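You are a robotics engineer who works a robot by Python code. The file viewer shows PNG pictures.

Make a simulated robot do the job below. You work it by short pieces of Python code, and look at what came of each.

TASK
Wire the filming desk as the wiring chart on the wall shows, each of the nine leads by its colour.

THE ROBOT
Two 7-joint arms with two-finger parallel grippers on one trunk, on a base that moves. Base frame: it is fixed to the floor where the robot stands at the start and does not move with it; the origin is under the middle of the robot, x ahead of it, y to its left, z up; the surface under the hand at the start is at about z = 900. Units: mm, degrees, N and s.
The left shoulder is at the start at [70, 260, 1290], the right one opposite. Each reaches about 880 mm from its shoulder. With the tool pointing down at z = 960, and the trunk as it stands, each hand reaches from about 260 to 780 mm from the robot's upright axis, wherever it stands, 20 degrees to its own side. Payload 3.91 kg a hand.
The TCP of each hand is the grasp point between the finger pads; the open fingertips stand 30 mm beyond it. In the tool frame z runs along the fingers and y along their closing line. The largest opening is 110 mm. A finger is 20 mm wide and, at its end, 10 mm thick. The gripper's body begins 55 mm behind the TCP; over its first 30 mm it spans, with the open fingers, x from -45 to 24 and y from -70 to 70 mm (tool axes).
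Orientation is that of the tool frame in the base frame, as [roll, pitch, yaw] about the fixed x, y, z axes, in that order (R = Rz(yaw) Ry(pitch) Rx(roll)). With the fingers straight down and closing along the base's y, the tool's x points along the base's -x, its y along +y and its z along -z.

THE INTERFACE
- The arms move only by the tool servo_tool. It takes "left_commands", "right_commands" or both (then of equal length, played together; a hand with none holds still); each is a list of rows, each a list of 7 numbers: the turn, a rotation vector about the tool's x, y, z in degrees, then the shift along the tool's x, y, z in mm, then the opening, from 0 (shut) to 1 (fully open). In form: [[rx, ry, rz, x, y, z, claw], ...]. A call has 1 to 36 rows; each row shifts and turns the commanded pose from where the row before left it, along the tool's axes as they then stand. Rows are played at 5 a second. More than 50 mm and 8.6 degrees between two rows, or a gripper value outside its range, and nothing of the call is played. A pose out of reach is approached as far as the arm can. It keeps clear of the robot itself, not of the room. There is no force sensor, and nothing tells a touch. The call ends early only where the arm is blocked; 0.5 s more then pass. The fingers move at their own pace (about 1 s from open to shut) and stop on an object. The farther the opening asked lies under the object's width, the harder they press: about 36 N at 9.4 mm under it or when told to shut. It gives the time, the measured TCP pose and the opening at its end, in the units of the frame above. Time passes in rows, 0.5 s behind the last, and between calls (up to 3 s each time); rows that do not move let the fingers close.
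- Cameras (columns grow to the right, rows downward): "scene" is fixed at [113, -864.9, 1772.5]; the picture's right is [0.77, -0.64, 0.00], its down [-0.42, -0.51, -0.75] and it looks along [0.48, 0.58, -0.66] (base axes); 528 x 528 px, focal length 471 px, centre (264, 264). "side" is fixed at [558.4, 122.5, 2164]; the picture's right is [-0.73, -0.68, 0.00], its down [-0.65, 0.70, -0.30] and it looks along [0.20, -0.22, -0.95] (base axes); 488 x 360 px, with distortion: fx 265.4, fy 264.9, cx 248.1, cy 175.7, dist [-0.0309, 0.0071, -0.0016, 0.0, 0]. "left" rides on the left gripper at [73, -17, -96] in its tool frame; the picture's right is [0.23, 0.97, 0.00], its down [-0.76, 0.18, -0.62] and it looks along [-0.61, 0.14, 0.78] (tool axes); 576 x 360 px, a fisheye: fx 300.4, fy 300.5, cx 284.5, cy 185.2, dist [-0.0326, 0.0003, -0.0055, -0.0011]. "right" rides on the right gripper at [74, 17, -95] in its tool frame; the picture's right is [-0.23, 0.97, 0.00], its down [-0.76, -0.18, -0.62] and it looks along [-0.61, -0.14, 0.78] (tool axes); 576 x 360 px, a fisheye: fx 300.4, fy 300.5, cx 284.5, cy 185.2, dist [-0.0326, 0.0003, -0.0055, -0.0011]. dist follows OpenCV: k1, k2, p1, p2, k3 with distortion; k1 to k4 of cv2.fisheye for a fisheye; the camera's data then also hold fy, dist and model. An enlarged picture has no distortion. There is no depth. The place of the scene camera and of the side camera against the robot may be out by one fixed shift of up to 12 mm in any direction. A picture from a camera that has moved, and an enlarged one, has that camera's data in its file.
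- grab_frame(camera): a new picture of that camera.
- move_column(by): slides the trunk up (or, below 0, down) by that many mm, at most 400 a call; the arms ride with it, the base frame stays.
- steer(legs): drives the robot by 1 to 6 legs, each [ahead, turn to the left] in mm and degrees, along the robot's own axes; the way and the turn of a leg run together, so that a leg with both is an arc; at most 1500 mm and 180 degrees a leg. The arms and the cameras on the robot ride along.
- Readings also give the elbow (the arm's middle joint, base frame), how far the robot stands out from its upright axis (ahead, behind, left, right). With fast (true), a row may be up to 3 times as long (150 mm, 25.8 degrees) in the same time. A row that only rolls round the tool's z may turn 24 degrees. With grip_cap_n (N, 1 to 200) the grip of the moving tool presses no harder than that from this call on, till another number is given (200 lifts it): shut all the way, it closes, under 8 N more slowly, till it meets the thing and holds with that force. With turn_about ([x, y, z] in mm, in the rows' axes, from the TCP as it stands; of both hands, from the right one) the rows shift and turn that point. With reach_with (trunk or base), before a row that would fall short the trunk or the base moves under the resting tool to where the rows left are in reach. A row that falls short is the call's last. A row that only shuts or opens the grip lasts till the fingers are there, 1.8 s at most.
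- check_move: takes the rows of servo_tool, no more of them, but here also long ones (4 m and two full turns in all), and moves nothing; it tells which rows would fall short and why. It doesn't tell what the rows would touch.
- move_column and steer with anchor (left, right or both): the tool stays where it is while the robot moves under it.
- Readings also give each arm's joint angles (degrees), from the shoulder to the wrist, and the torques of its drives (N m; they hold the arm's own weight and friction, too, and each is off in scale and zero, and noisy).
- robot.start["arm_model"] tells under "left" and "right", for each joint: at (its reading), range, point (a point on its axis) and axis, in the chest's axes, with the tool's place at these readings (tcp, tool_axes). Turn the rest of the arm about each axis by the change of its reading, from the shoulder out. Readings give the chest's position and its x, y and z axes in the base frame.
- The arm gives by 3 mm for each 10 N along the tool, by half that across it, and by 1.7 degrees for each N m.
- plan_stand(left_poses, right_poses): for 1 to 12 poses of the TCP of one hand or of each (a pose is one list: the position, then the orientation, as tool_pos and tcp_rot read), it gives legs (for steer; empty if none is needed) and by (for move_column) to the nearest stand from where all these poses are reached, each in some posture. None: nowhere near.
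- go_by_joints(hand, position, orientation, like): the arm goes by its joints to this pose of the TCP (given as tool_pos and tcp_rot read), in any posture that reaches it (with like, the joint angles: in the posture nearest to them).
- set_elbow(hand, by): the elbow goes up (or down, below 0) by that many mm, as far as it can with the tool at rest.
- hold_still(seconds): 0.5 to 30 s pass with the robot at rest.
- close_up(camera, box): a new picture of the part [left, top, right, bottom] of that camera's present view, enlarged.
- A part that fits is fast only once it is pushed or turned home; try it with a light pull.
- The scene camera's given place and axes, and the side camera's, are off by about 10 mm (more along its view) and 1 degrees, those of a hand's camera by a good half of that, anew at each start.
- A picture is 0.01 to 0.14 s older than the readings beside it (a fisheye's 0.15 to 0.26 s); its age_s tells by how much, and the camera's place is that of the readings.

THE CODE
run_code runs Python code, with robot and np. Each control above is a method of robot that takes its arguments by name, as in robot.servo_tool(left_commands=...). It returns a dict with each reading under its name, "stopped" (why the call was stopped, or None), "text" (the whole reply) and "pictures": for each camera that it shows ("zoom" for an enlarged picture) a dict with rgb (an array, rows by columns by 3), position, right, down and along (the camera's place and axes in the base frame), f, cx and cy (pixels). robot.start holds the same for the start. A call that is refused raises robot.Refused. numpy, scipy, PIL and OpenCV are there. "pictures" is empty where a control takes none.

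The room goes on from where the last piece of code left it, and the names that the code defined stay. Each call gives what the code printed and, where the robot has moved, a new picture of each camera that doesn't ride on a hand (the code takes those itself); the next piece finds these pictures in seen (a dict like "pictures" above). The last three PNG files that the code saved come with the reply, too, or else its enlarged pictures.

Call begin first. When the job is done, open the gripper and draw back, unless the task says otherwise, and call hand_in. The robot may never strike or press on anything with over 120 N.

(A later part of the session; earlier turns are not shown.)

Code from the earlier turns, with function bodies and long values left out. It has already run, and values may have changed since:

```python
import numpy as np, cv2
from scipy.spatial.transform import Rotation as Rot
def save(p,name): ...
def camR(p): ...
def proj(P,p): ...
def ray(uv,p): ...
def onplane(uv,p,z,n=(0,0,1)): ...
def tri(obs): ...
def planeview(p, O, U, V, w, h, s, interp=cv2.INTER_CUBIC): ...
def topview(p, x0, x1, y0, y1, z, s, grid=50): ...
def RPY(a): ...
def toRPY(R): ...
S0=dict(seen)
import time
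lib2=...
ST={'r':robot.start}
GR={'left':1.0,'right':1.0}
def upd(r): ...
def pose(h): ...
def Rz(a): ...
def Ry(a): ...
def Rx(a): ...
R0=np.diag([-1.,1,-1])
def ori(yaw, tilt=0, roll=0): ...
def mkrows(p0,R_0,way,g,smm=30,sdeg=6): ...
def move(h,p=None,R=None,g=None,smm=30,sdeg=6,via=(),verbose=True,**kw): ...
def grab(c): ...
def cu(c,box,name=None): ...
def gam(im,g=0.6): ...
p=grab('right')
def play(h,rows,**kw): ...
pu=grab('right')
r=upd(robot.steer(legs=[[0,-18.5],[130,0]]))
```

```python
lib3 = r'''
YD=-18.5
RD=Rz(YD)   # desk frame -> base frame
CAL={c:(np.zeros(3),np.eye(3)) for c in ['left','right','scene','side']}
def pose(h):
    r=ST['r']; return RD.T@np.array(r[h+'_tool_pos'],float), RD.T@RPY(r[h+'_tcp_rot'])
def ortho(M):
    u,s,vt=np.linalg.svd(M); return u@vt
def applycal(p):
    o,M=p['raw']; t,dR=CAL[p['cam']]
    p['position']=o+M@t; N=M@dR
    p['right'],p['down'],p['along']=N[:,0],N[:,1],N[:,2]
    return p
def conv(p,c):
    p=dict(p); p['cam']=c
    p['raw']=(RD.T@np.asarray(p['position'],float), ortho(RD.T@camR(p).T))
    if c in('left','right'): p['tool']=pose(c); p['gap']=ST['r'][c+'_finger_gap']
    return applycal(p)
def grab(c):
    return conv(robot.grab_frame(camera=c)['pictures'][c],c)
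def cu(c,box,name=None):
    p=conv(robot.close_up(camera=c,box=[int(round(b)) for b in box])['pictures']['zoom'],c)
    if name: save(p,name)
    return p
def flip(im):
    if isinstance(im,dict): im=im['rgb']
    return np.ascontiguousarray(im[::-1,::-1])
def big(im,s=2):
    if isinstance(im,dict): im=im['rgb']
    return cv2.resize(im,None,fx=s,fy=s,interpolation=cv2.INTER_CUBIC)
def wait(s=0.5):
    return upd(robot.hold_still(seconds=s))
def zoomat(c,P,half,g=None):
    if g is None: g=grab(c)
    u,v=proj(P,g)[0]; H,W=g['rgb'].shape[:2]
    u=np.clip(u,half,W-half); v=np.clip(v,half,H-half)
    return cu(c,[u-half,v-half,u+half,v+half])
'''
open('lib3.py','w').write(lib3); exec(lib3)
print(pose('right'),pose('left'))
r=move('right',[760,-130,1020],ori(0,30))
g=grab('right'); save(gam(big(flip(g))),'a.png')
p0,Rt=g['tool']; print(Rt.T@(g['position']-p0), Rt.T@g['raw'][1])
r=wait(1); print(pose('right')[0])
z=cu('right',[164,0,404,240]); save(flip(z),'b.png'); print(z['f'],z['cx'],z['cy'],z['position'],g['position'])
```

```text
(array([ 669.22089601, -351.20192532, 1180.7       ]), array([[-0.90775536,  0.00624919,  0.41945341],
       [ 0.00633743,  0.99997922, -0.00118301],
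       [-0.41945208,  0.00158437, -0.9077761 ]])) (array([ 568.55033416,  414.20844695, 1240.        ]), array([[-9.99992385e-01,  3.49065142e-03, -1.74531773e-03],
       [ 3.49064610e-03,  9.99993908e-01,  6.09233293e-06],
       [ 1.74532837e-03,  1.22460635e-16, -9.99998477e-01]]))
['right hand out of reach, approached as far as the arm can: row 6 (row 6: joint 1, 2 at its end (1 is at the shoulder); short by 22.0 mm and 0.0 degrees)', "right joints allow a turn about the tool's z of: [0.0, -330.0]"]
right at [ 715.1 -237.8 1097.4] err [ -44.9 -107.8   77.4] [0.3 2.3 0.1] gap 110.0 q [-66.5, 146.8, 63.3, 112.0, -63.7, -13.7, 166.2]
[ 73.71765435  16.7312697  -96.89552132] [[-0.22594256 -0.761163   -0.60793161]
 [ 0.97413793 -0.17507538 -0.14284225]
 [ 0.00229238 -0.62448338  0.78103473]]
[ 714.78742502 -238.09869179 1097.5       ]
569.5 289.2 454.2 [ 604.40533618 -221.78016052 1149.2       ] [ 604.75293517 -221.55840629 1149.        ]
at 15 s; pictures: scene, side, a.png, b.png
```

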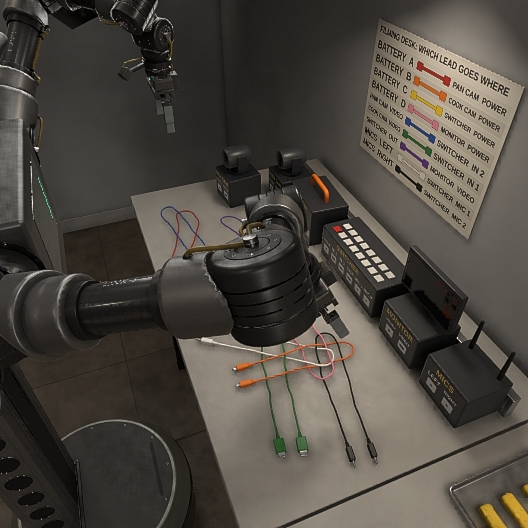

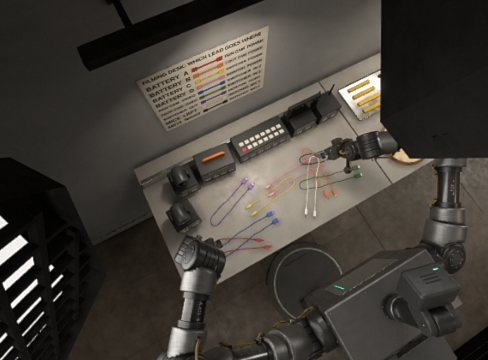

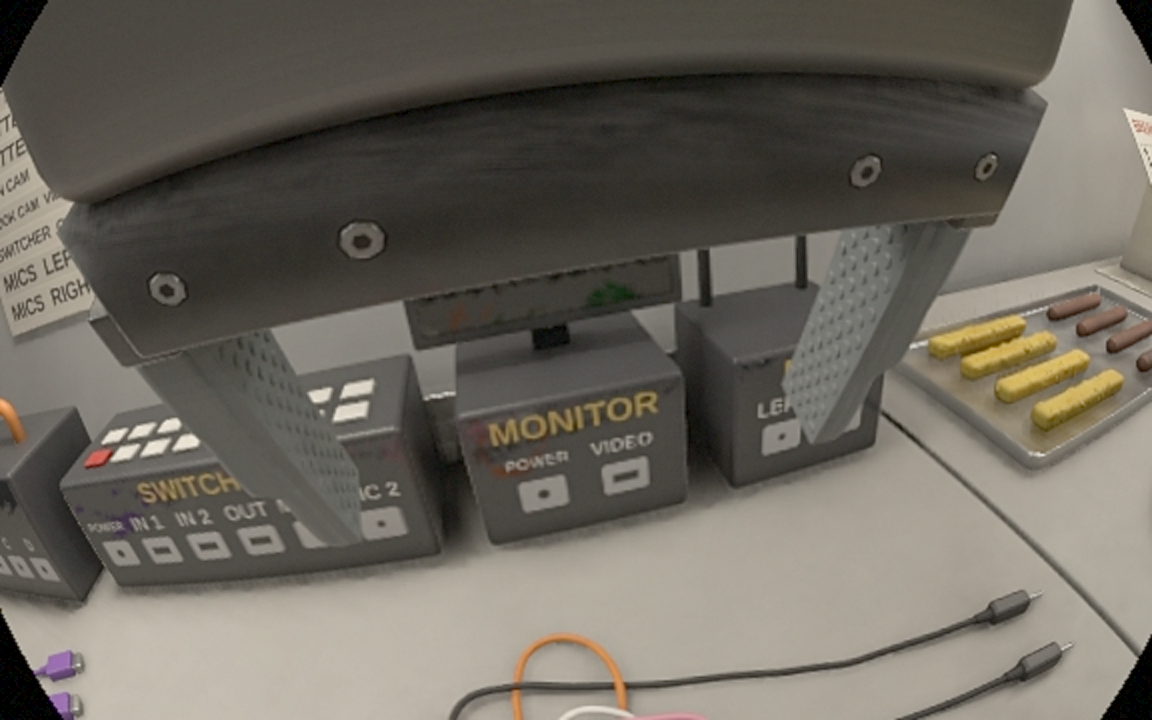

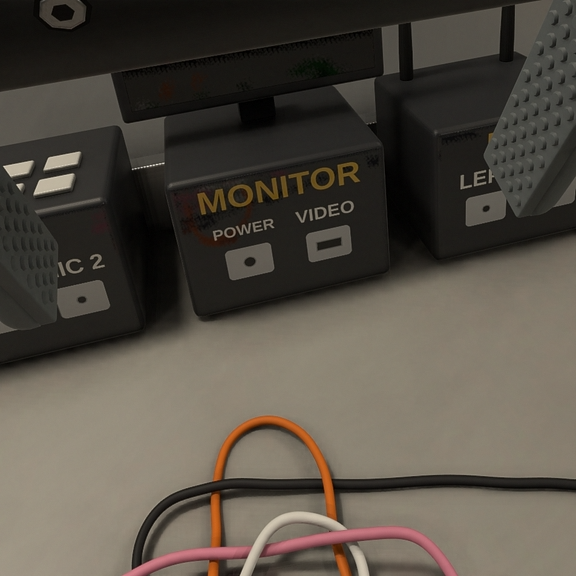

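```python
lib4 = r'''
from scipy.optimize import least_squares
AM=robot.start['arm_model']
def chest():
    r=ST['r']; return RD.T@np.array(r['chest position'],float), RD.T@ortho(np.array(r['chest axes'],float).T)
def _rot(a,t):
    a=a/np.linalg.norm(a); K=np.array([[0,-a[2],a[1]],[a[2],0,-a[0]],[-a[1],a[0],0]]); t=np.radians(t)
    return np.eye(3)+np.sin(t)*K+(1-np.cos(t))*K@K
def fk(h,q,ch=None,pts=False):
    m=AM[h]; c,C=ch or chest()
    R=C.copy(); t=c.copy(); P=[]; A=[]
    for i in range(7):
        a=np.array(m['axis'][i]); pt=np.array(m['point'][i]); P.append(R@pt+t); A.append(R@a)
        Ri=_rot(a,q[i]-m['at'][i]); t=t+R@(pt-Ri@pt); R=R@Ri
    p=R@np.array(m['tcp'])+t; Rt=R@np.array(m['tool_axes']).T
    return (p,Rt,np.array(P),np.array(A)) if pts else (p,Rt)
def qnow(h): return np.array(ST['r'][h+'_joint angles'],float)
def ik(h,p,R,q0,ch=None,center=0.0,iters=60):
    ch=ch or chest(); rg=np.array(AM[h]['range']); q=np.array(q0,float); p=np.asarray(p,float)
    mid=rg.mean(1); half=(rg[:,1]-rg[:,0])/2
    for it in range(iters):
        pp,RR,P,A=fk(h,q,ch,True)
        e=np.r_[p-pp,200*Rot.from_matrix(R@RR.T).as_rotvec()]
        J=np.vstack([np.cross(A,pp-P).T,200*A.T])
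        Ji=J.T@np.linalg.inv(J@J.T+25*np.eye(6))
        dq=Ji@e
        if center:
            x=(q-mid)/half; gr=-center*x**5
            dq=dq+(np.eye(7)-np.linalg.pinv(J)@J)@gr
        dq=np.degrees(dq); s=np.abs(dq).max()
        if s>15: dq*=15/s
        q=np.clip(q+dq,rg[:,0],rg[:,1])
        if s<0.02: break
    pp,RR=fk(h,q,ch)
    err=np.linalg.norm(np.r_[p-pp,200*Rot.from_matrix(R@RR.T).as_rotvec()])
    return q,err,np.minimum(q-rg[:,0],rg[:,1]-q).min()
'''
open('lib4.py','w').write(lib4); exec(lib4)
np.set_printoptions(suppress=True,precision=2,linewidth=160)
print(fk('right',qnow('right')),pose('right'),chest())
rng=np.random.default_rng(0)
rg=np.array(AM['right']['range'])
for P in [[870,-380,955],[870,-130,955],[870,50,955],[600,-200,925]]:
    out=[]
    for k in range(20):
        q,e,m=ik('right',P,ori(0,25),rng.uniform(rg[:,0],rg[:,1])*0.8,center=0.3,iters=100)
        if e<2 and not any(np.abs(q-o[0]).max()<10 for o in out): out.append((q,e,m))
    print(P)
    for q,e,m in out: print('  ',q.round(),round(m),fk('right',q,pts=True)[2][3].round())
```

```text
(array([ 715.05, -238.85, 1099.1 ]), array([[-0.88, -0.  ,  0.47],
       [-0.  ,  1.  ,  0.  ],
       [-0.47,  0.  , -0.88]])) (array([ 714.79, -238.1 , 1097.5 ]), array([[-0.89, -0.  ,  0.46],
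       [ 0.  ,  1.  ,  0.01],
       [-0.46,  0.  , -0.89]])) (array([ 131.01,   -0.45, 1290.6 ]), array([[ 1.,  0.,  0.],
       [-0.,  1.,  0.],
       [ 0.,  0.,  1.]]))
[870, -380, 955]
   [ 60.  -4.  30.  48.  60. -67. -81.] 19 [ 542. -248. 1126.]
   [ 52.  16.   4.  51. -54. -74.  41.] 30 [ 505. -371. 1094.]
   [ 65.  -7.  43.  45.  65. -56. -93.] 16 [ 554. -240. 1154.]
   [ 52.   0.  15.  56.  42. -80. -56.] 23 [ 518. -270. 1084.]
   [ 76.  31. -75.  47. -61. -19.  96.] 23 [ 530. -433. 1214.]
[870, -130, 955]
   [ 58.   2. -24.  50. -54. -72.  73.] 25 [ 535. -260. 1112.]
   [ 66.   5. -45.  44. -64. -56.  94.] 20 [ 555. -274. 1158.]
   [ 52.  -2. -16.  56. -37. -81.  51.] 21 [ 516. -242. 1081.]
   [ 48. -10. -14.  58.  28. -82. -11.] 13 [ 497. -186. 1066.]
[870, 50, 955]
   [ 66. -21. -29.  22. -12. -66.  46.] 2 [ 528. -109. 1173.]
[600, -200, 925]
   [  13.   16.  -32.  125.   24. -107.   12.] 8 [ 306. -350.  937.]
at 15 s; pictures: none, as the robot has not moved
```

```python
lib5=r'''
def gbj(h,p,R,like=None):
    kw={} if like is None else {'like':[float(x) for x in like]}
    r=upd(robot.go_by_joints(hand=h,position=[float(x) for x in RD@np.asarray(p,float)],orientation=[float(x) for x in toRPY(RD@R)],**kw))
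    print(h,'gbj',r['stopped'],pose(h)[0],'q',r[h+'_joint angles'],'elbow',RD.T@np.array(r[h+'_elbow']))
    return r
def iks(h,p,R,n=30,ch=None):
    rg=np.array(AM[h]['range']); out=[]; rng=np.random.default_rng(0)
    for k in range(n):
        q,e,m=ik(h,p,R,rng.uniform(rg[:,0],rg[:,1])*0.8,ch=ch,center=0.02,iters=60)
        if e<2 and not any(np.abs(q-o[0]).max()<10 for o in out): out.append((q,m,fk(h,q,ch,True)[2][3]))
    out.sort(key=lambda o:o[2][2])
    return out
'''
open('lib5.py','w').write(lib5); exec(lib5)
for o in iks('right',[680,-330,1130],ori(0,25),60): print(o[0].round(),round(o[1]),o[2].round())
print()
for o in iks('right',[600,-200,925],ori(0,0),60): print(o[0].round(),round(o[1]),o[2].round())
print()
for o in iks('right',[600,-200,925],ori(0,25),60): print(o[0].round(),round(o[1]),o[2].round())
```

```text
[108.  50. -98. 116. -80. -10. 155.] 4 [ 453. -533. 1369.]
[ 124.   46. -123.  117.  -63.   -7.  157.] 15 [ 442. -518. 1431.]
[-56. 134.  56. 117. -63.  -6. 158.] 10 [ 441. -517. 1434.]
[-48. 139.  42. 118. -52.  -5. 159.] 8 [ 436. -496. 1472.]
[-43. 143.  32. 118. -43.  -3. 161.] 4 [ 434. -474. 1500.]

[  83.   29. -100.  107.  -79.  -10.  167.] 5 [ 541. -420. 1241.]
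[  92.   27. -116.  109.  -66.   -6.  170.] 2 [ 551. -407. 1289.]

[   7.    1.  -10.  125.   -8. -107.   18.] 8 [ 273. -262.  918.]
[   6.   -8.    0.  125.  -25. -107.   21.] 8 [ 270. -212.  921.]
[  10.   12.  -26.  125.   15. -107.   13.] 8 [ 294. -328.  929.]
[   8.  -18.   13.  124.  -44. -108.   24.] 5 [ 278. -153.  935.]
[  23.   26.  -53.  124.   50. -108.    7.] 7 [ 355. -405.  976.]
[  35.   31.  -72.  123.   71. -110.    4.] 5 [ 402. -429. 1017.]
[  43.   32.  -84.  123.   82. -111.    2.] 2 [ 432. -435. 1045.]
[ 102.   16. -141.  124.  -46.  -39. -172.] 0 [ 565. -349. 1345.]
at 15 s; pictures: none, as the robot has not moved
```

```python
def swivels(h,p,R,ch=None,seeds=None):
    # trace the self-motion (J2<90 branch), ignoring joint 7's range; returns best margin postures
    rg=np.array(AM[h]['range']).copy(); ch=ch or chest(); p=np.asarray(p,float); out=[]
    for j3 in np.arange(-140,41,15):
        q=np.array([70,20,j3,80,-50,-40,90.]) if not out else out[-1][0].copy(); q[2]=j3
        if not out: q=np.array([95,15,j3,80,-30,-10,150.])
        idx=[0,1,3,4,5,6]
        for it in range(25):
            pp,RR,P,A=fk(h,q,ch,True)
            e=np.r_[p-pp,200*Rot.from_matrix(R@RR.T).as_rotvec()]
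            if np.linalg.norm(e)<0.3: break
            J=np.vstack([np.cross(A,pp-P).T,200*A.T])[:,idx]
            dq=np.degrees(np.linalg.solve(J.T@J+25*np.eye(6),J.T@e)); s=np.abs(dq).max()
            q[idx]+=dq*min(1,15/s)
        if np.linalg.norm(e)<1: out.append((q.copy(),np.minimum(q-rg[:,0],rg[:,1]-q)[:6].min(),P[3]))
    return out
t=time.time()
for cz in [1290,1425]:
  for cx in [130,200]:
    print('chest',cx,cz)
    for P,tl in [([550,-220,925],0),([550,-220,925],15),([700,-400,925],15),([700,-100,925],15),([880,-400,960],15),([880,-130,960],15),([880,50,960],15),([880,50,960],25),([750,-200,1100],15)]:
        o=swivels('right',P,ori(0,tl),(np.array([cx,0,cz]),np.eye(3)))
        print('  ',P,tl,' '.join('%d:%d'%(q[2],m) for q,m,e in o if m>0), '|', (max(o,key=lambda a:a[1])[0].round() if o else None))
print(time.time()-t)
```

```text
chest 130 1290
   [550, -220, 925] 0 -140:7 -125:22 -110:11 | [  97.   29. -125.  120.  -59.  -10.  177.]
   [550, -220, 925] 15 -140:7 -125:14 -110:7 | [  94.   28. -125.  129.  -63.  -32.  186.]
   [700, -400, 925] 15 -140:7 -125:22 -110:26 -95:19 -80:12 -65:5 | [  88.   51. -110.   93.  -57.  -12.  130.]
   [700, -100, 925] 15 -140:7 -125:22 -110:17 -95:6 | [  96.    8. -125.   91.  -54.  -10.  173.]
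   [880, -400, 960] 15 -140:7 -20:8 -5:21 10:30 | [ 58.  12.  10.  41. -22. -85.   6.]
   [880, -130, 960] 15 -140:7 -35:9 -20:20 | [ 68.  -3. -20.  26. -50. -71.  63.]
   [880, 50, 960] 15  | None
   [880, 50, 960] 25  | None
   [750, -200, 1100] 15 -140:7 -125:22 -110:12 -95:0 | [ 116.   20. -125.   93.  -59.    9.  162.]
chest 200 1290
   [550, -220, 925] 0 -140:7 -125:9 -110:7 | [  95.   28. -125.  134.  -62.  -19.  190.]
   [550, -220, 925] 15 -140:2 -125:1 | [  99.   16. -140.  142.  -57.  -43.  205.]
   [700, -400, 925] 15 -140:7 -125:22 -110:25 -95:18 -80:11 -65:4 | [  87.   59. -110.  108.  -59.  -19.  136.]
   [700, -100, 925] 15 -140:7 -125:22 -110:12 | [  97.    8. -125.  107.  -57.  -18.  186.]
   [880, -400, 960] 15 -140:7 -125:22 -110:24 -95:17 -80:11 -65:5 -50:1 25:2 | [  90.   36. -110.   62.  -59.    2.  118.]
   [880, -130, 960] 15 -140:7 -125:22 -110:20 -95:12 -80:5 -65:0 | [  96.    6. -125.   64.  -54.    6.  154.]
   [880, 50, 960] 15 -35:4 | [ 71. -19. -35.  21. -56. -67.  89.]
   [880, 50, 960] 25 -140:1 -125:4 -110:6 -95:7 -80:8 -65:9 -50:10 -35:9 | [ 67. -13. -50.  39. -63. -63. 107.]
   [750, -200, 1100] 15 -140:7 -125:22 -110:11 | [ 120.   24. -125.  111.  -59.    4.  173.]
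chest 130 1425
   [550, -220, 925] 0 -140:7 -125:22 -110:21 -95:11 -80:1 | [  78.   27. -125.  103.  -52.  -19.  163.]
   [550, -220, 925] 15 -140:7 -125:22 -110:26 -95:17 -80:9 -65:0 25:1 | [  66.   34. -110.  110.  -58.  -44.  159.]
   [700, -400, 925] 15 -140:7 -125:22 -110:37 -95:35 -80:30 -65:25 -50:20 -35:16 -20:13 -5:11 10:14 25:29 | [  71.   44. -110.   76.  -42.  -14.  121.]
   [700, -100, 925] 15 -140:7 -125:22 -110:28 -95:22 -80:17 -65:14 -50:12 -35:16 | [  71.    9. -110.   72.  -55.  -24.  151.]
   [880, -400, 960] 15  | None
   [880, -130, 960] 15  | None
   [880, 50, 960] 15  | None
   [880, 50, 960] 25  | None
   [750, -200, 1100] 15 -140:7 -125:22 -110:19 -95:9 -80:0 | [ 100.   20. -125.   88.  -53.   -3.  158.]
chest 200 1425
   [550, -220, 925] 0 -140:7 -125:22 -110:17 -95:6 | [  74.   29. -125.  115.  -55.  -30.  171.]
   [550, -220, 925] 15 -140:7 -125:22 -110:18 -95:8 | [  69.   30. -125.  121.  -55.  -52.  174.]
   [700, -400, 925] 15 -140:7 -125:22 -110:37 -95:37 -80:31 -65:26 -50:20 -35:14 -20:7 -5:1 | [ 60.  54. -95.  92. -47. -26. 119.]
   [700, -100, 925] 15 -140:7 -125:22 -110:24 -95:16 -80:8 -65:2 | [  70.   13. -110.   88.  -60.  -33.  162.]
   [880, -400, 960] 15 -140:7 -125:22 -110:37 -95:31 -80:26 -65:24 -50:23 -35:24 -20:27 -5:33 10:36 25:23 40:20 | [  75.   29. -110.   43.  -47.    4.  111.]
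   [880, -130, 960] 15 -140:7 -125:22 -110:25 -95:25 -80:23 -65:23 -50:25 -35:25 -20:22 -5:7 10:2 | [ 52.   3. -35.  41. -53. -62.  77.]
   [880, 50, 960] 15  | None
   [880, 50, 960] 25 -50:5 -35:2 | [ 55. -17. -50.  25. -23. -55.  70.]
   [750, -200, 1100] 15 -140:7 -125:22 -110:16 -95:5 | [ 102.   24. -125.  105.  -55.  -12.  169.]
3.5089733600616455
at 15 s; pictures: none, as the robot has not moved
```

```python
r=move('right',[650,-380,1200],ori(15,10))
try:
    r=gbj('right',[620,-420,1200],ori(20,5),like=[120,55,-120,115,-60,0,130])
except robot.Refused as e: print('refused',e)
```

```text
right at [ 650.4 -376.  1199.3] err [ 0.4  4.  -0.7] [ 0.1 -0.1 -0.1] gap 110.0 q [-44.4, 132.8, 52.9, 106.1, -72.2, 21.6, 129.8]
right gbj None [ 619.97 -421.46 1199.5 ] q [140.0, 50.5, -132.5, 105.7, -76.4, 25.6, 117.9] elbow [ 380.71 -536.21 1473.8 ]
at 24 s; pictures: scene, side
```

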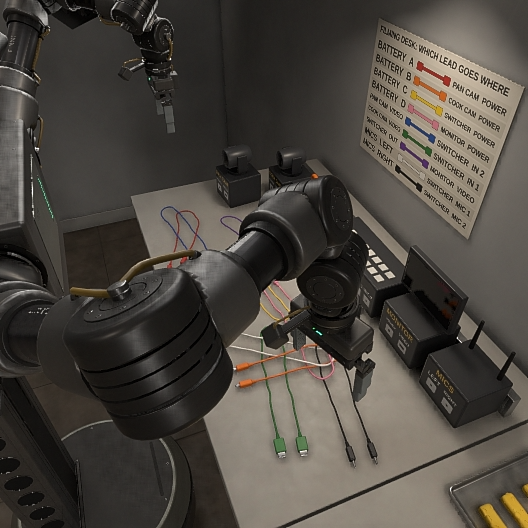

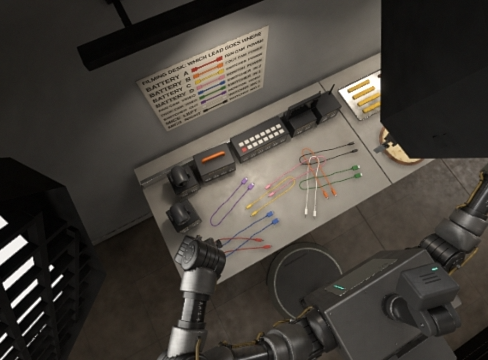

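```python
r=move('right',[680,-230,1200],ori(80,65))
g1=grab('right'); save(gam(big(flip(g1)),0.5),'a.png')
```

```text
right at [ 680.7 -231.7 1200.2] err [ 0.7 -1.7  0.2] [ 0.3 -0.1 -0.2] gap 110.0 q [107.9, 60.3, -112.2, 104.7, -17.4, 36.1, 79.8]
at 27 s; pictures: scene, side, a.png
```

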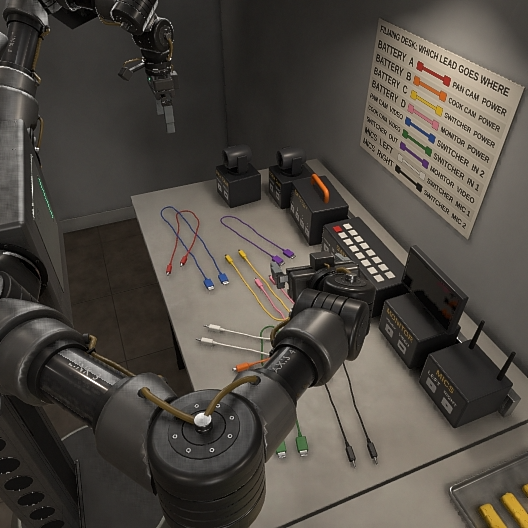

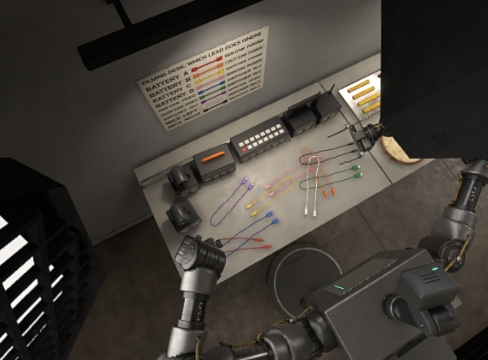

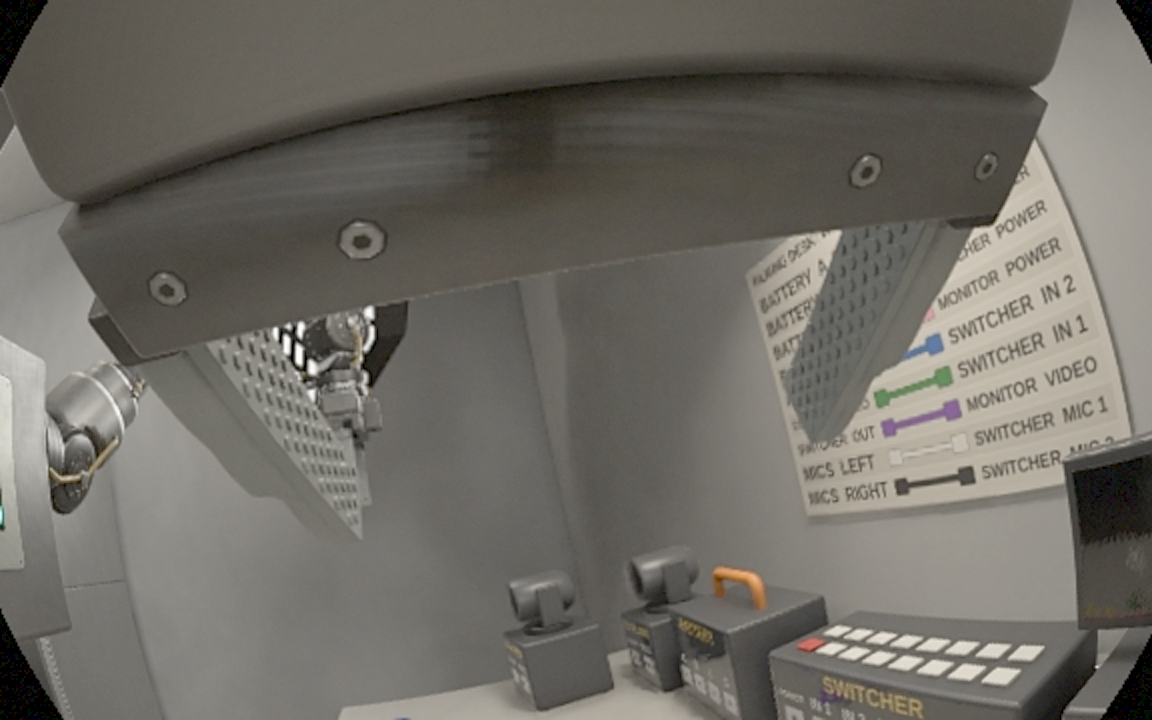

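```python
r=move('right',[700,-180,1230],ori(100,85))
g2=grab('right'); save(gam(big(flip(g2)),0.5),'a.png')
sc0=conv(S0['scene'],'scene'); sd0=conv(S0['side'],'side')
def uf(u,v): return (575.5-u/2,359.5-v/2)
for uv in [(105,274),(92,243),(80,322),(40,180)]:
    print(uv,[tri([(uf(*w),g1),(uv,sd0)]) for w in [(372,385),(405,333)]])
print(tri([(uf(372,385),g1),((72.5,29),sc0)]))
```

```text
right at [ 699.8 -176.8 1229.3] err [-0.2  3.2 -0.7] [-0.5  0.1  0.5] gap 110.0 q [93.3, 48.7, -102.4, 86.9, 3.2, 62.3, 85.7]
(105, 274) [(array([ 620.47,  652.9 , 1404.23]), [20.2, 20.2]), (array([ 648.43,  623.44, 1470.03]), [20.1, 20.1])]
(92, 243) [(array([ 663.51,  644.5 , 1418.22]), [65.5, 65.5]), (array([ 689.42,  622.07, 1479.72]), [22.0, 22.0])]
(80, 322) [(array([ 577.48,  746.42, 1419.91]), [19.3, 19.3]), (array([ 611.  ,  700.04, 1493.06]), [59.3, 59.3])]
(40, 180) [(array([ 740.28,  653.67, 1488.17]), [164.3, 164.3]), (array([ 767.83,  646.95, 1540.67]), [113.8, 113.8])]
(array([ 496.38,  744.32, 1410.59]), [100.9, 100.9])
at 28 s; pictures: scene, side, a.png
```

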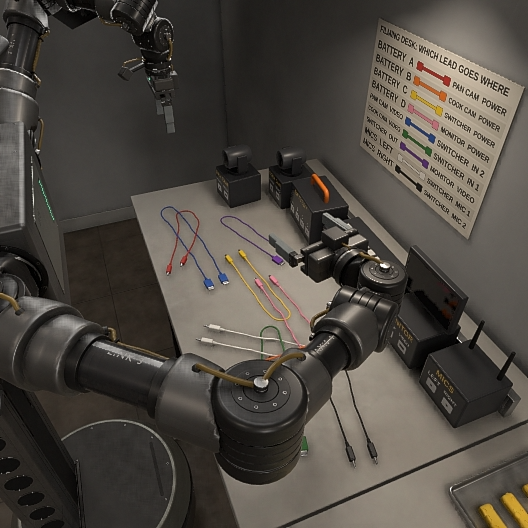

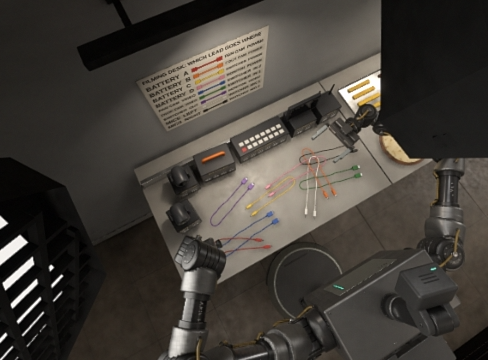

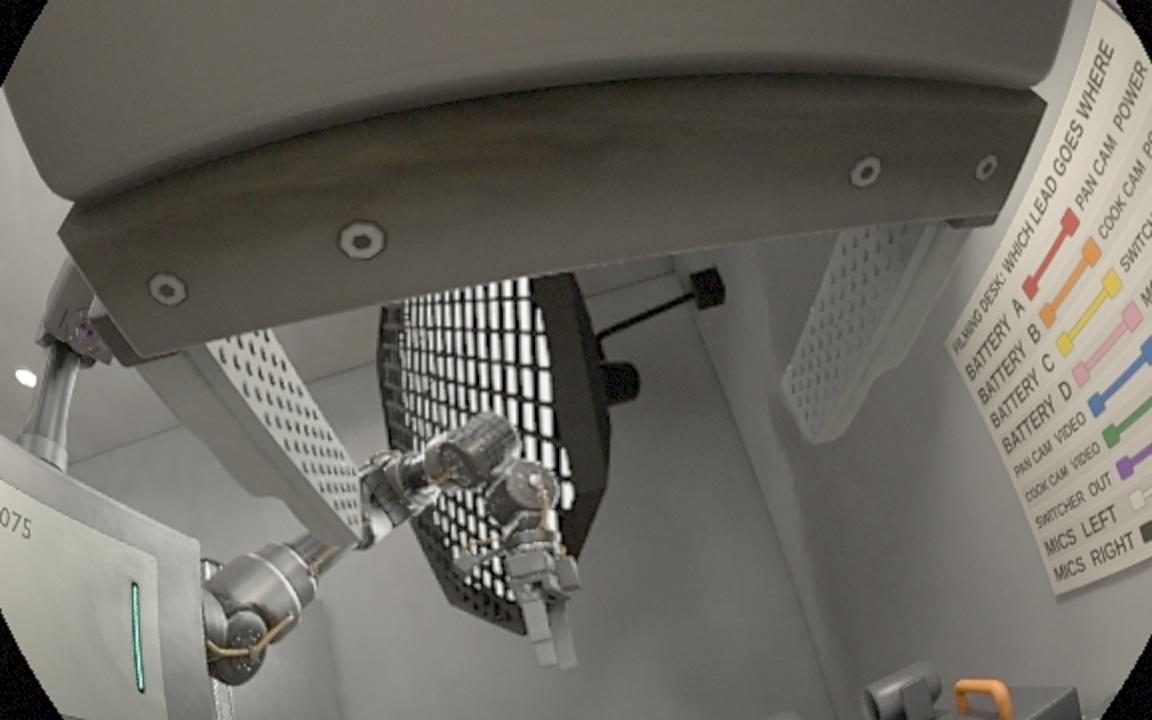

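```python
G=[(605,490),(560,512),(575,570),(525,635),(452,605),(573,273),(535,277),(388,450),(383,310)]
for w in G:
    res=[(tri([(uf(*w),g2),(uv,sd0)]),uv) for uv in [(105,274),(92,243),(80,322),(40,180),(10,158),(40,200)]]+[(tri([(uf(*w),g2),((72.5,29),sc0)]),'sc')]
    res.sort(key=lambda a:a[0][1][0]); print(w,res[0][0][0].round(),res[0][0][1],res[0][1],res[1][0][0].round(),res[1][0][1],res[1][1])
r=move('right',[700,-300,1150],ori(10,20))
```

```text
(605, 490) [ 649.  628. 1462.] [19.1, 19.1] (105, 274) [ 690.  624. 1472.] [23.5, 23.5] (92, 243)
(560, 512) [ 566.  713. 1475.] [13.3, 13.3] (80, 322) [ 610.  628. 1454.] [20.5, 20.5] (105, 274)
(575, 570) [ 568.  770. 1380.] [6.4, 6.4] (80, 322) [ 617.  667. 1367.] [30.8, 30.8] (105, 274)
(525, 635) [ 397. 1060. 1320.] [2.7, 2.7] sc [ 512.  799. 1299.] [58.0, 58.0] (80, 322)
(452, 605) [ 373.  741. 1380.] [30.3, 30.3] sc [ 461.  725. 1379.] [105.4, 105.4] (80, 322)
(573, 273) [ 720.  504. 1806.] [6.3, 6.3] (40, 180) [ 707.  512. 1804.] [7.7, 7.7] (40, 200)
(535, 277) [ 667.  501. 1824.] [18.3, 18.3] (40, 200) [ 634.  475. 1785.] [19.7, 19.7] (92, 243)
(388, 450) [ 406.  373. 1498.] [15.4, 15.4] sc [ 441.  578. 1623.] [104.2, 104.2] (80, 322)
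(383, 310) [ 446.  191. 1557.] [59.3, 59.3] sc [ 455.  476. 1824.] [68.8, 68.8] (80, 322)
right at [ 698.4 -296.7 1148.5] err [-1.6  3.3 -1.5] [ 0.  -0.2 -0.2] gap 110.0 q [124.0, 41.2, -119.9, 109.3, -64.2, 4.9, 146.8]
at 32 s; pictures: scene, side
```

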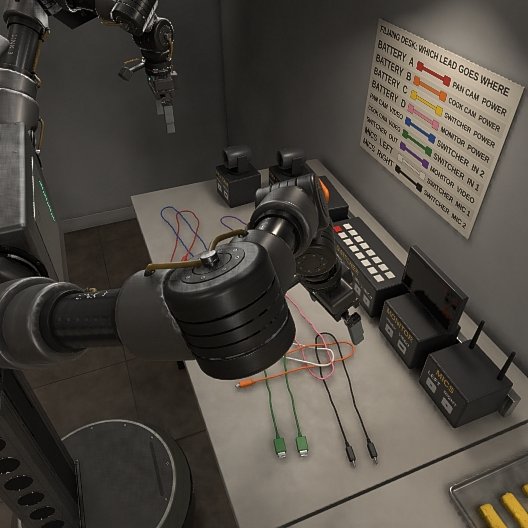

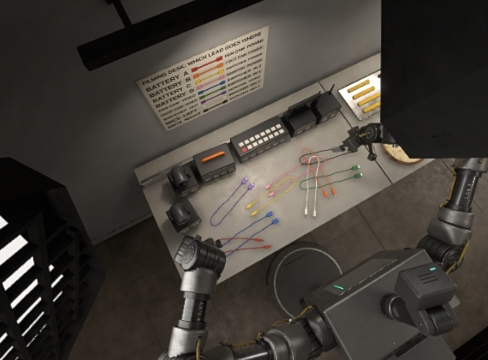

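```python
r=gbj('left',[600,380,1200],ori(-20,5),like=[130,45,-130,110,-70,20,120])
r=move('left',[640,200,1230],ori(-95,90))
g3=grab('left'); save(gam(big(flip(g3)),0.5),'a.png')
```

```text
left gbj None [ 601.25  381.07 1199.  ] q [140.8, 50.2, -128.9, 114.0, -75.9, 25.6, 127.8] elbow [ 381.62  534.51 1475.5 ]
left at [ 640.6  197.9 1230.2] err [ 0.6 -2.1  0.2] [ 0.4  0.3 -0. ] gap 110.2 q [96.5, 60.1, -110.1, 104.0, 13.8, 51.6, 89.2]
at 43 s; pictures: scene, side, a.png
```

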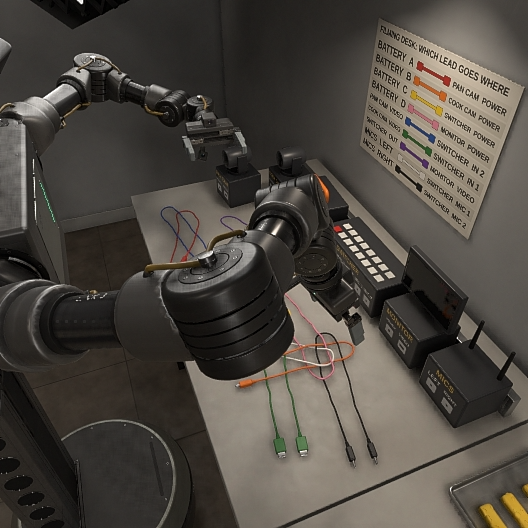

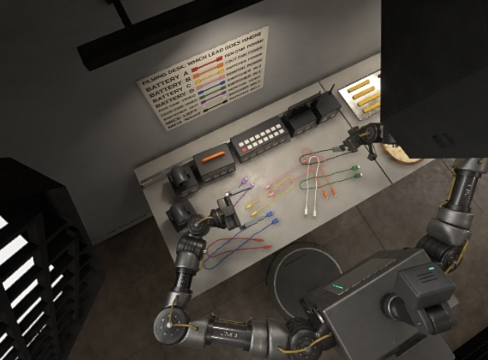

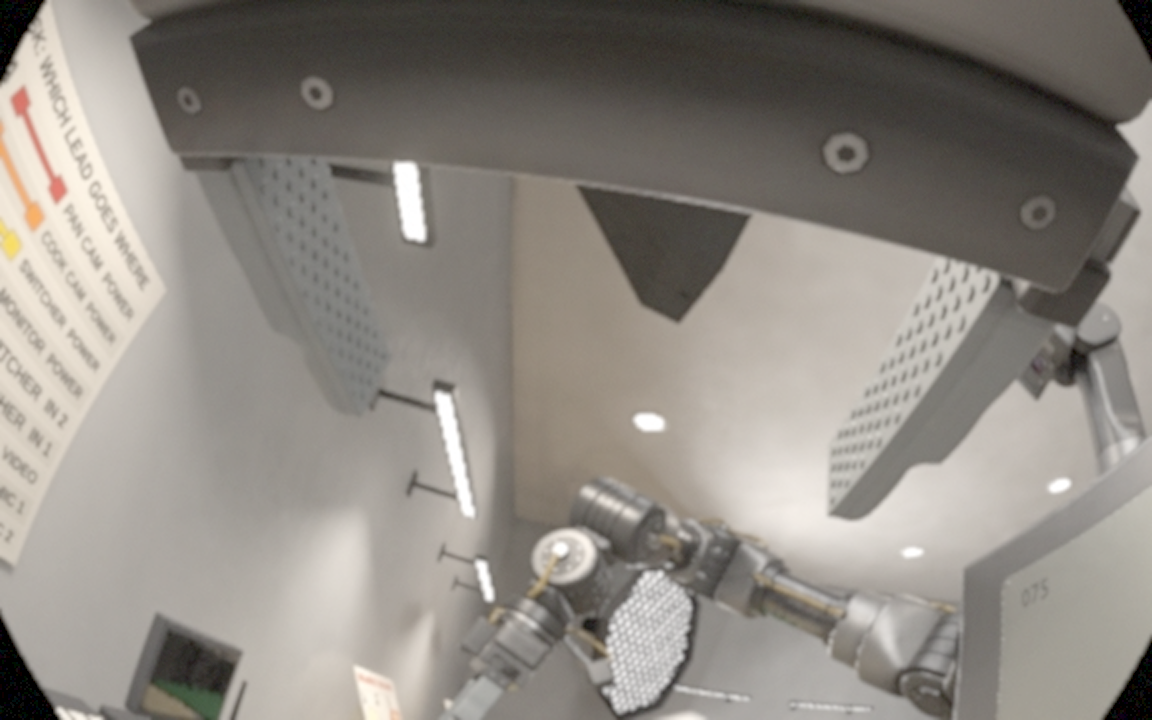

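```python
for uv in [(401,157),(381,122)]:
    print([tri([(uf(*w),g3),(uv,sd0)]) for w in [(680,320),(640,300)]])
r=move('left',[640,250,1130],ori(-15,20))
print(RD.T@np.array(r['left_elbow']))
r=upd(robot.steer(legs=[[60,0]])); print(r['stopped'],chest(),pose('left')[0],pose('right')[0])
```

```text
[(array([ 553.32, -153.46, 1561.49]), [34.9, 34.9]), (array([ 575.21, -146.14, 1566.9 ]), [57.0, 57.0])]
[(array([ 602.51, -158.18, 1570.44]), [15.0, 15.0]), (array([ 624.53, -154.8 , 1576.07]), [7.8, 7.8])]
left at [ 637.   251.1 1130.2] err [-3.   1.1  0.2] [-0.1 -0.2  0.1] gap 110.2 q [126.8, 39.5, -123.5, 125.2, -59.0, -0.8, 157.5]
[ 459.82  479.8  1455.9 ]
None (array([ 194.67,   -0.66, 1287.  ]), array([[ 1.,  0.,  0.],
       [-0.,  1., -0.],
       [-0.,  0.,  1.]])) [ 699.15  251.75 1127.3 ] [ 761.91 -297.62 1147.6 ]
at 48 s; pictures: scene, side
```

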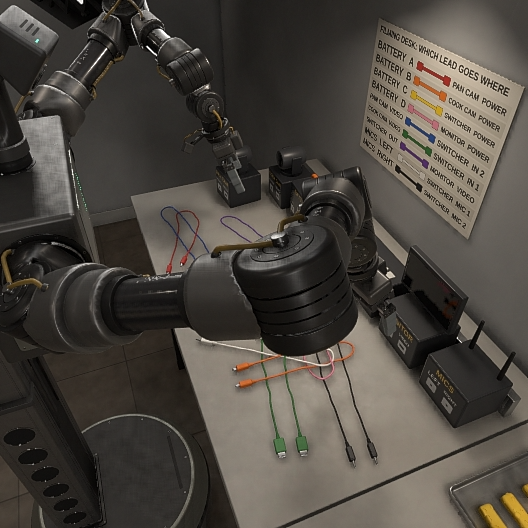

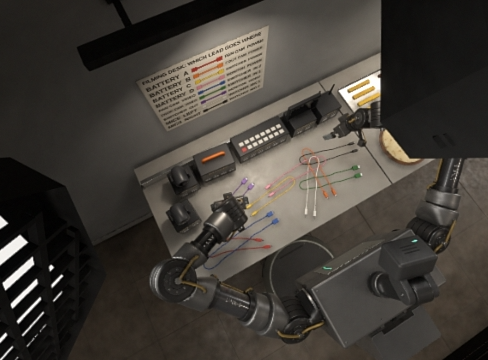

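```python
r=move('left',[740,100,1180],ori(-100,90))
print(RD.T@np.array(r['left_elbow']))
g4=grab('left'); save(gam(big(flip(g4)),0.5),'a.png')
```

```text
left at [ 737.7   97.3 1181. ] err [-2.3 -2.7  1. ] [ 0.2 -0.5  0.4] gap 110.2 q [85.0, 43.5, -103.6, 93.1, 11.1, 49.9, 82.1]
[ 553.68  503.4  1257.  ]
at 52 s; pictures: scene, side, a.png
```

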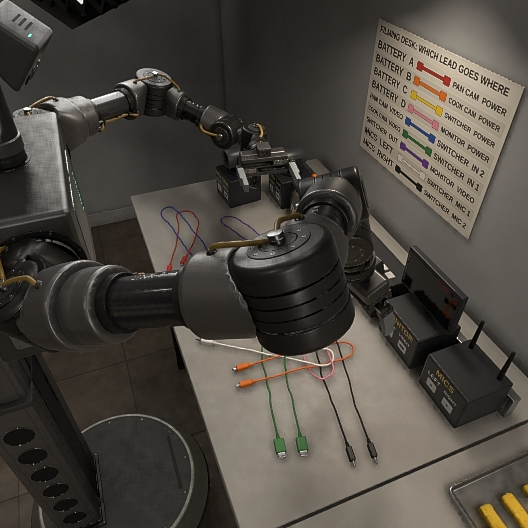

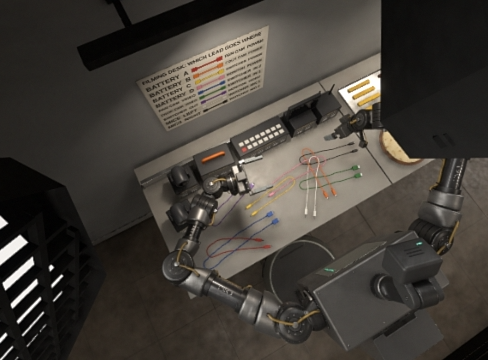

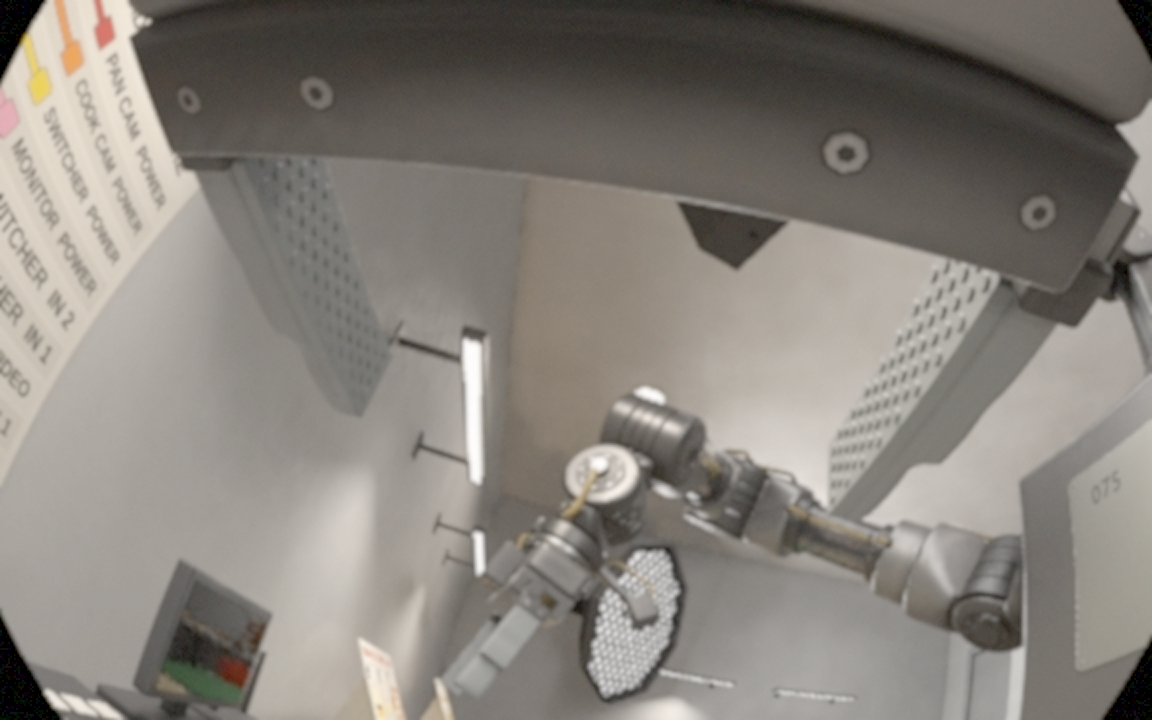

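```python
print(tri([(uf(680,320),g3),(uf(737,268),g4)]),tri([(uf(640,300),g3),(uf(700,246),g4)]))
r=move('left',[700,230,1100],ori(-15,20))
print(RD.T@np.array(r['left_elbow']))
```

```text
(array([ 569.94, -325.83, 1715.18]), [2.8, 2.8]) (array([ 629.7 , -306.19, 1714.43]), [4.2, 4.2])
left at [ 700.8  231.7 1101.8] err [0.8 1.7 1.8] [-0.1 -0.1 -0.1] gap 110.2 q [119.1, 37.2, -120.2, 124.4, -60.2, -6.4, 159.0]
[ 548.06  464.72 1434.4 ]
at 56 s; pictures: scene, side
```

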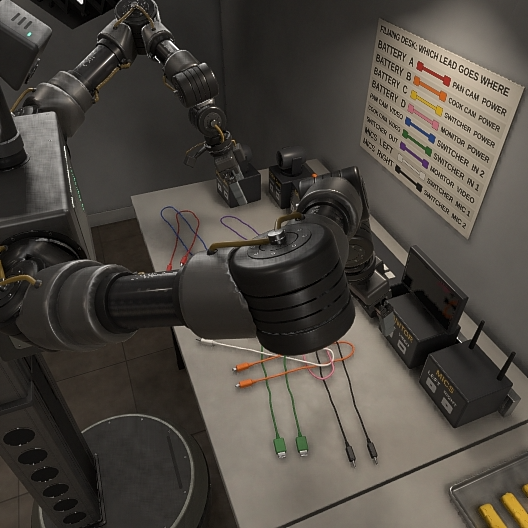

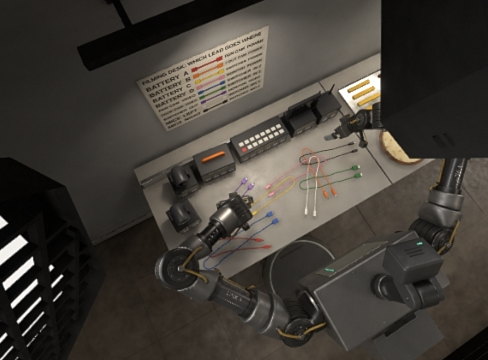

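```python
def elb(h): return (RD.T@np.array(ST['r'][h+'_elbow'])).round()
SV=[]
def survey(h,p,R):
    move(h,p,R); wait(0.5); print('   elbow',elb(h))
    g=grab(h); zs=[cu(h,b) for b in ([60,0,300,240],[170,0,410,240],[280,0,520,240])]
    SV.append((g,zs)); return g,zs
g,zs=survey('right',[790,-330,1020],ori(5,25))
g,zs=survey('right',[790,-110,1020],ori(15,25))
save(gam(big(flip(SV[0][0]))),'a.png'); save(gam(big(flip(SV[1][0]))),'b.png')
im=np.vstack([planeview(s[0],[915,300,1050],[0,-1,0],[0,0,-1],1200,255,1.5) for s in SV]); save(gam(im),'c.png')
```

```text
right at [ 790.2 -328.2 1020.6] err [0.2 1.8 0.6] [-0.3  0.1  0.1] gap 110.0 q [104.8, 44.3, -121.2, 103.4, -52.1, -14.2, 140.8]
   elbow [ 544. -507. 1354.]
right at [ 790.9 -109.9 1020.3] err [0.9 0.1 0.3] [ 0.1  0.1 -0.4] gap 110.0 q [101.7, 16.8, -115.7, 99.0, -56.3, -15.3, 155.9]
   elbow [ 624. -343. 1354.]
at 61 s; pictures: scene, side, a.png, b.png, c.png
```

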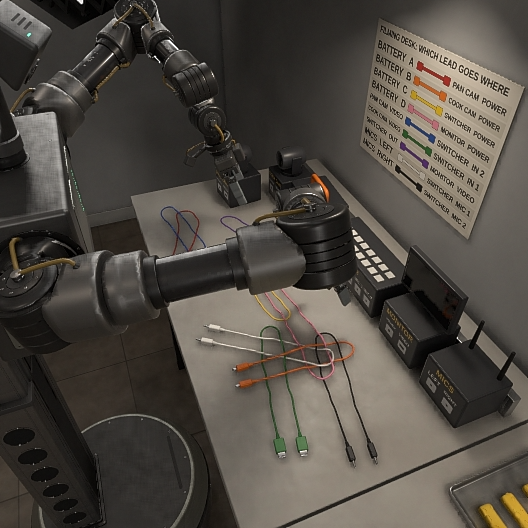

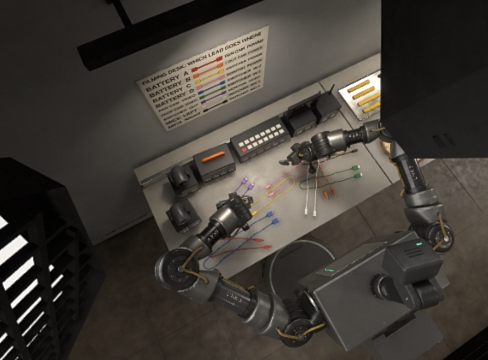

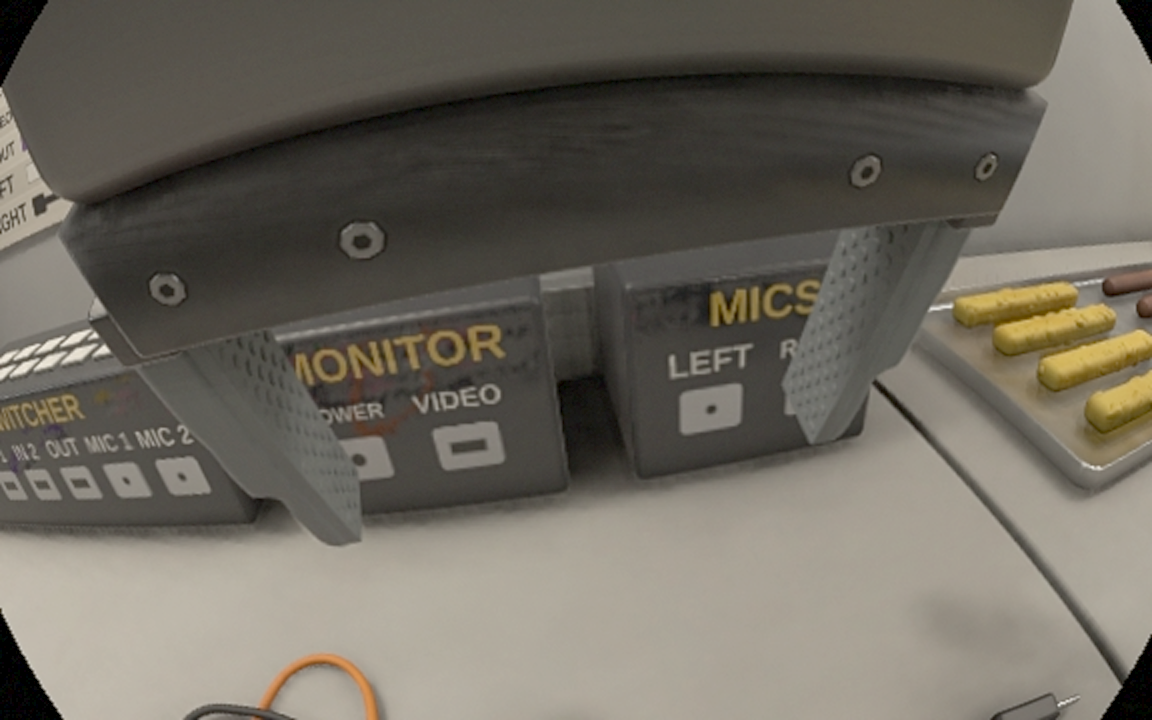

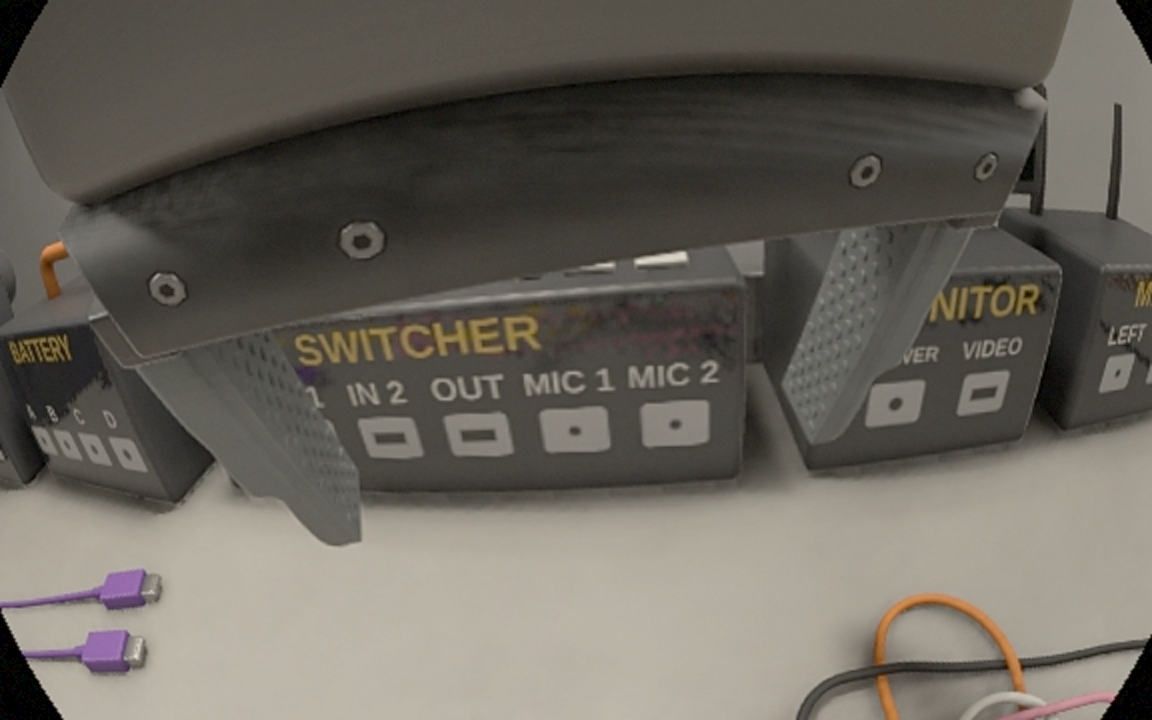

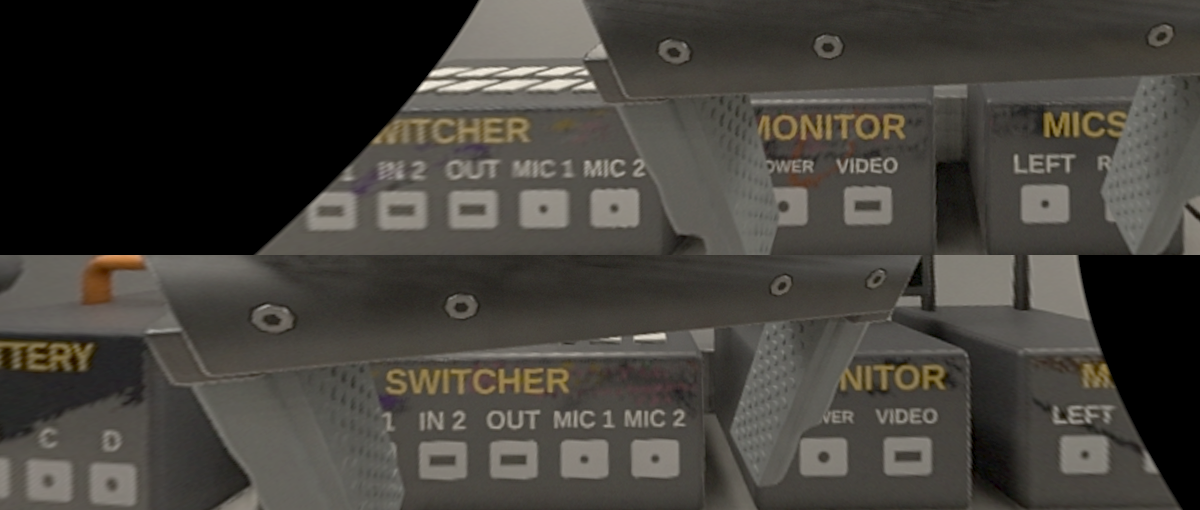

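```python
survey('right',[780,-170,1000],ori(45,35))
survey('right',[760,-120,1060],ori(20,20,20))
survey('right',[760,-200,1050],ori(15,25,-22))
survey('right',[720,-260,990],ori(0,40))
survey('right',[790,-420,1010],ori(40,30))
survey('right',[800,-320,1090],ori(-10,5))
survey('right',[740,-400,1030],ori(-5,25,15))
survey('left',[720,230,1050],ori(-10,22))
save(gam(big(flip(SV[-1][0]))),'a.png')
survey('left',[640,330,1060],ori(0,22))
save(gam(big(flip(SV[-1][0]))),'b.png')
```

```text
right at [ 777.7 -171.   999.6] err [-2.3 -1.  -0.4] [ 0.2 -0.3 -0.4] gap 110.0 q [97.2, 37.3, -119.0, 106.3, -31.4, -13.8, 107.9]
   elbow [ 575. -469. 1319.]
right at [ 762.9 -117.9 1058.2] err [ 2.9  2.1 -1.8] [-0.1 -0.1  0.1] gap 110.0 q [103.4, 30.1, -111.5, 103.1, -45.6, 3.0, 147.9]
   elbow [ 595. -428. 1359.]
right at [ 758.7 -199.5 1052.1] err [-1.3  0.5  2.1] [0.2 0.2 0. ] gap 110.0 q [111.3, 14.7, -125.3, 111.9, -70.5, -20.3, 165.0]
   elbow [ 610. -331. 1411.]
right at [ 718.1 -261.6  988.1] err [-1.9 -1.6 -1.9] [-0.4 -0.1 -0.1] gap 110.0 q [94.7, 39.7, -118.8, 125.2, -58.8, -51.0, 167.9]
   elbow [ 568. -480. 1305.]
right at [ 790.5 -419.1 1011.8] err [0.5 0.9 1.8] [ 0.2  0.2 -0.1] gap 110.0 q [97.7, 59.7, -114.4, 89.9, -42.5, 8.7, 83.3]
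   elbow [ 476. -575. 1313.]
right at [ 799.4 -320.3 1088.5] err [-0.6 -0.3 -1.5] [ 0.3 -0.2 -0.1] gap 110.0 q [111.0, 32.5, -118.0, 83.4, -72.7, 15.0, 149.7]
   elbow [ 575. -441. 1394.]
right at [ 740.1 -399.6 1029.6] err [ 0.1  0.4 -0.4] [0.  0.1 0.4] gap 110.0 q [103.4, 64.9, -114.9, 109.2, -48.7, -7.8, 139.5]
   elbow [ 441. -590. 1320.]
left at [ 719.1  230.5 1047.9] err [-0.9  0.5 -2.1] [-0.   0.9 -0.1] gap 110.2 q [112.2, 34.6, -122.1, 119.9, -57.8, -13.5, 161.3]
   elbow [ 569.  450. 1398.]
left at [ 642.5  326.5 1059.6] err [ 2.5 -3.5 -0.4] [ 0.3 -0.5  0.1] gap 110.2 q [117.4, 51.6, -124.5, 137.1, -66.2, -19.9, 170.5]
   elbow [ 497.  539. 1390.]
at 80 s; pictures: scene, side, a.png, b.png
```

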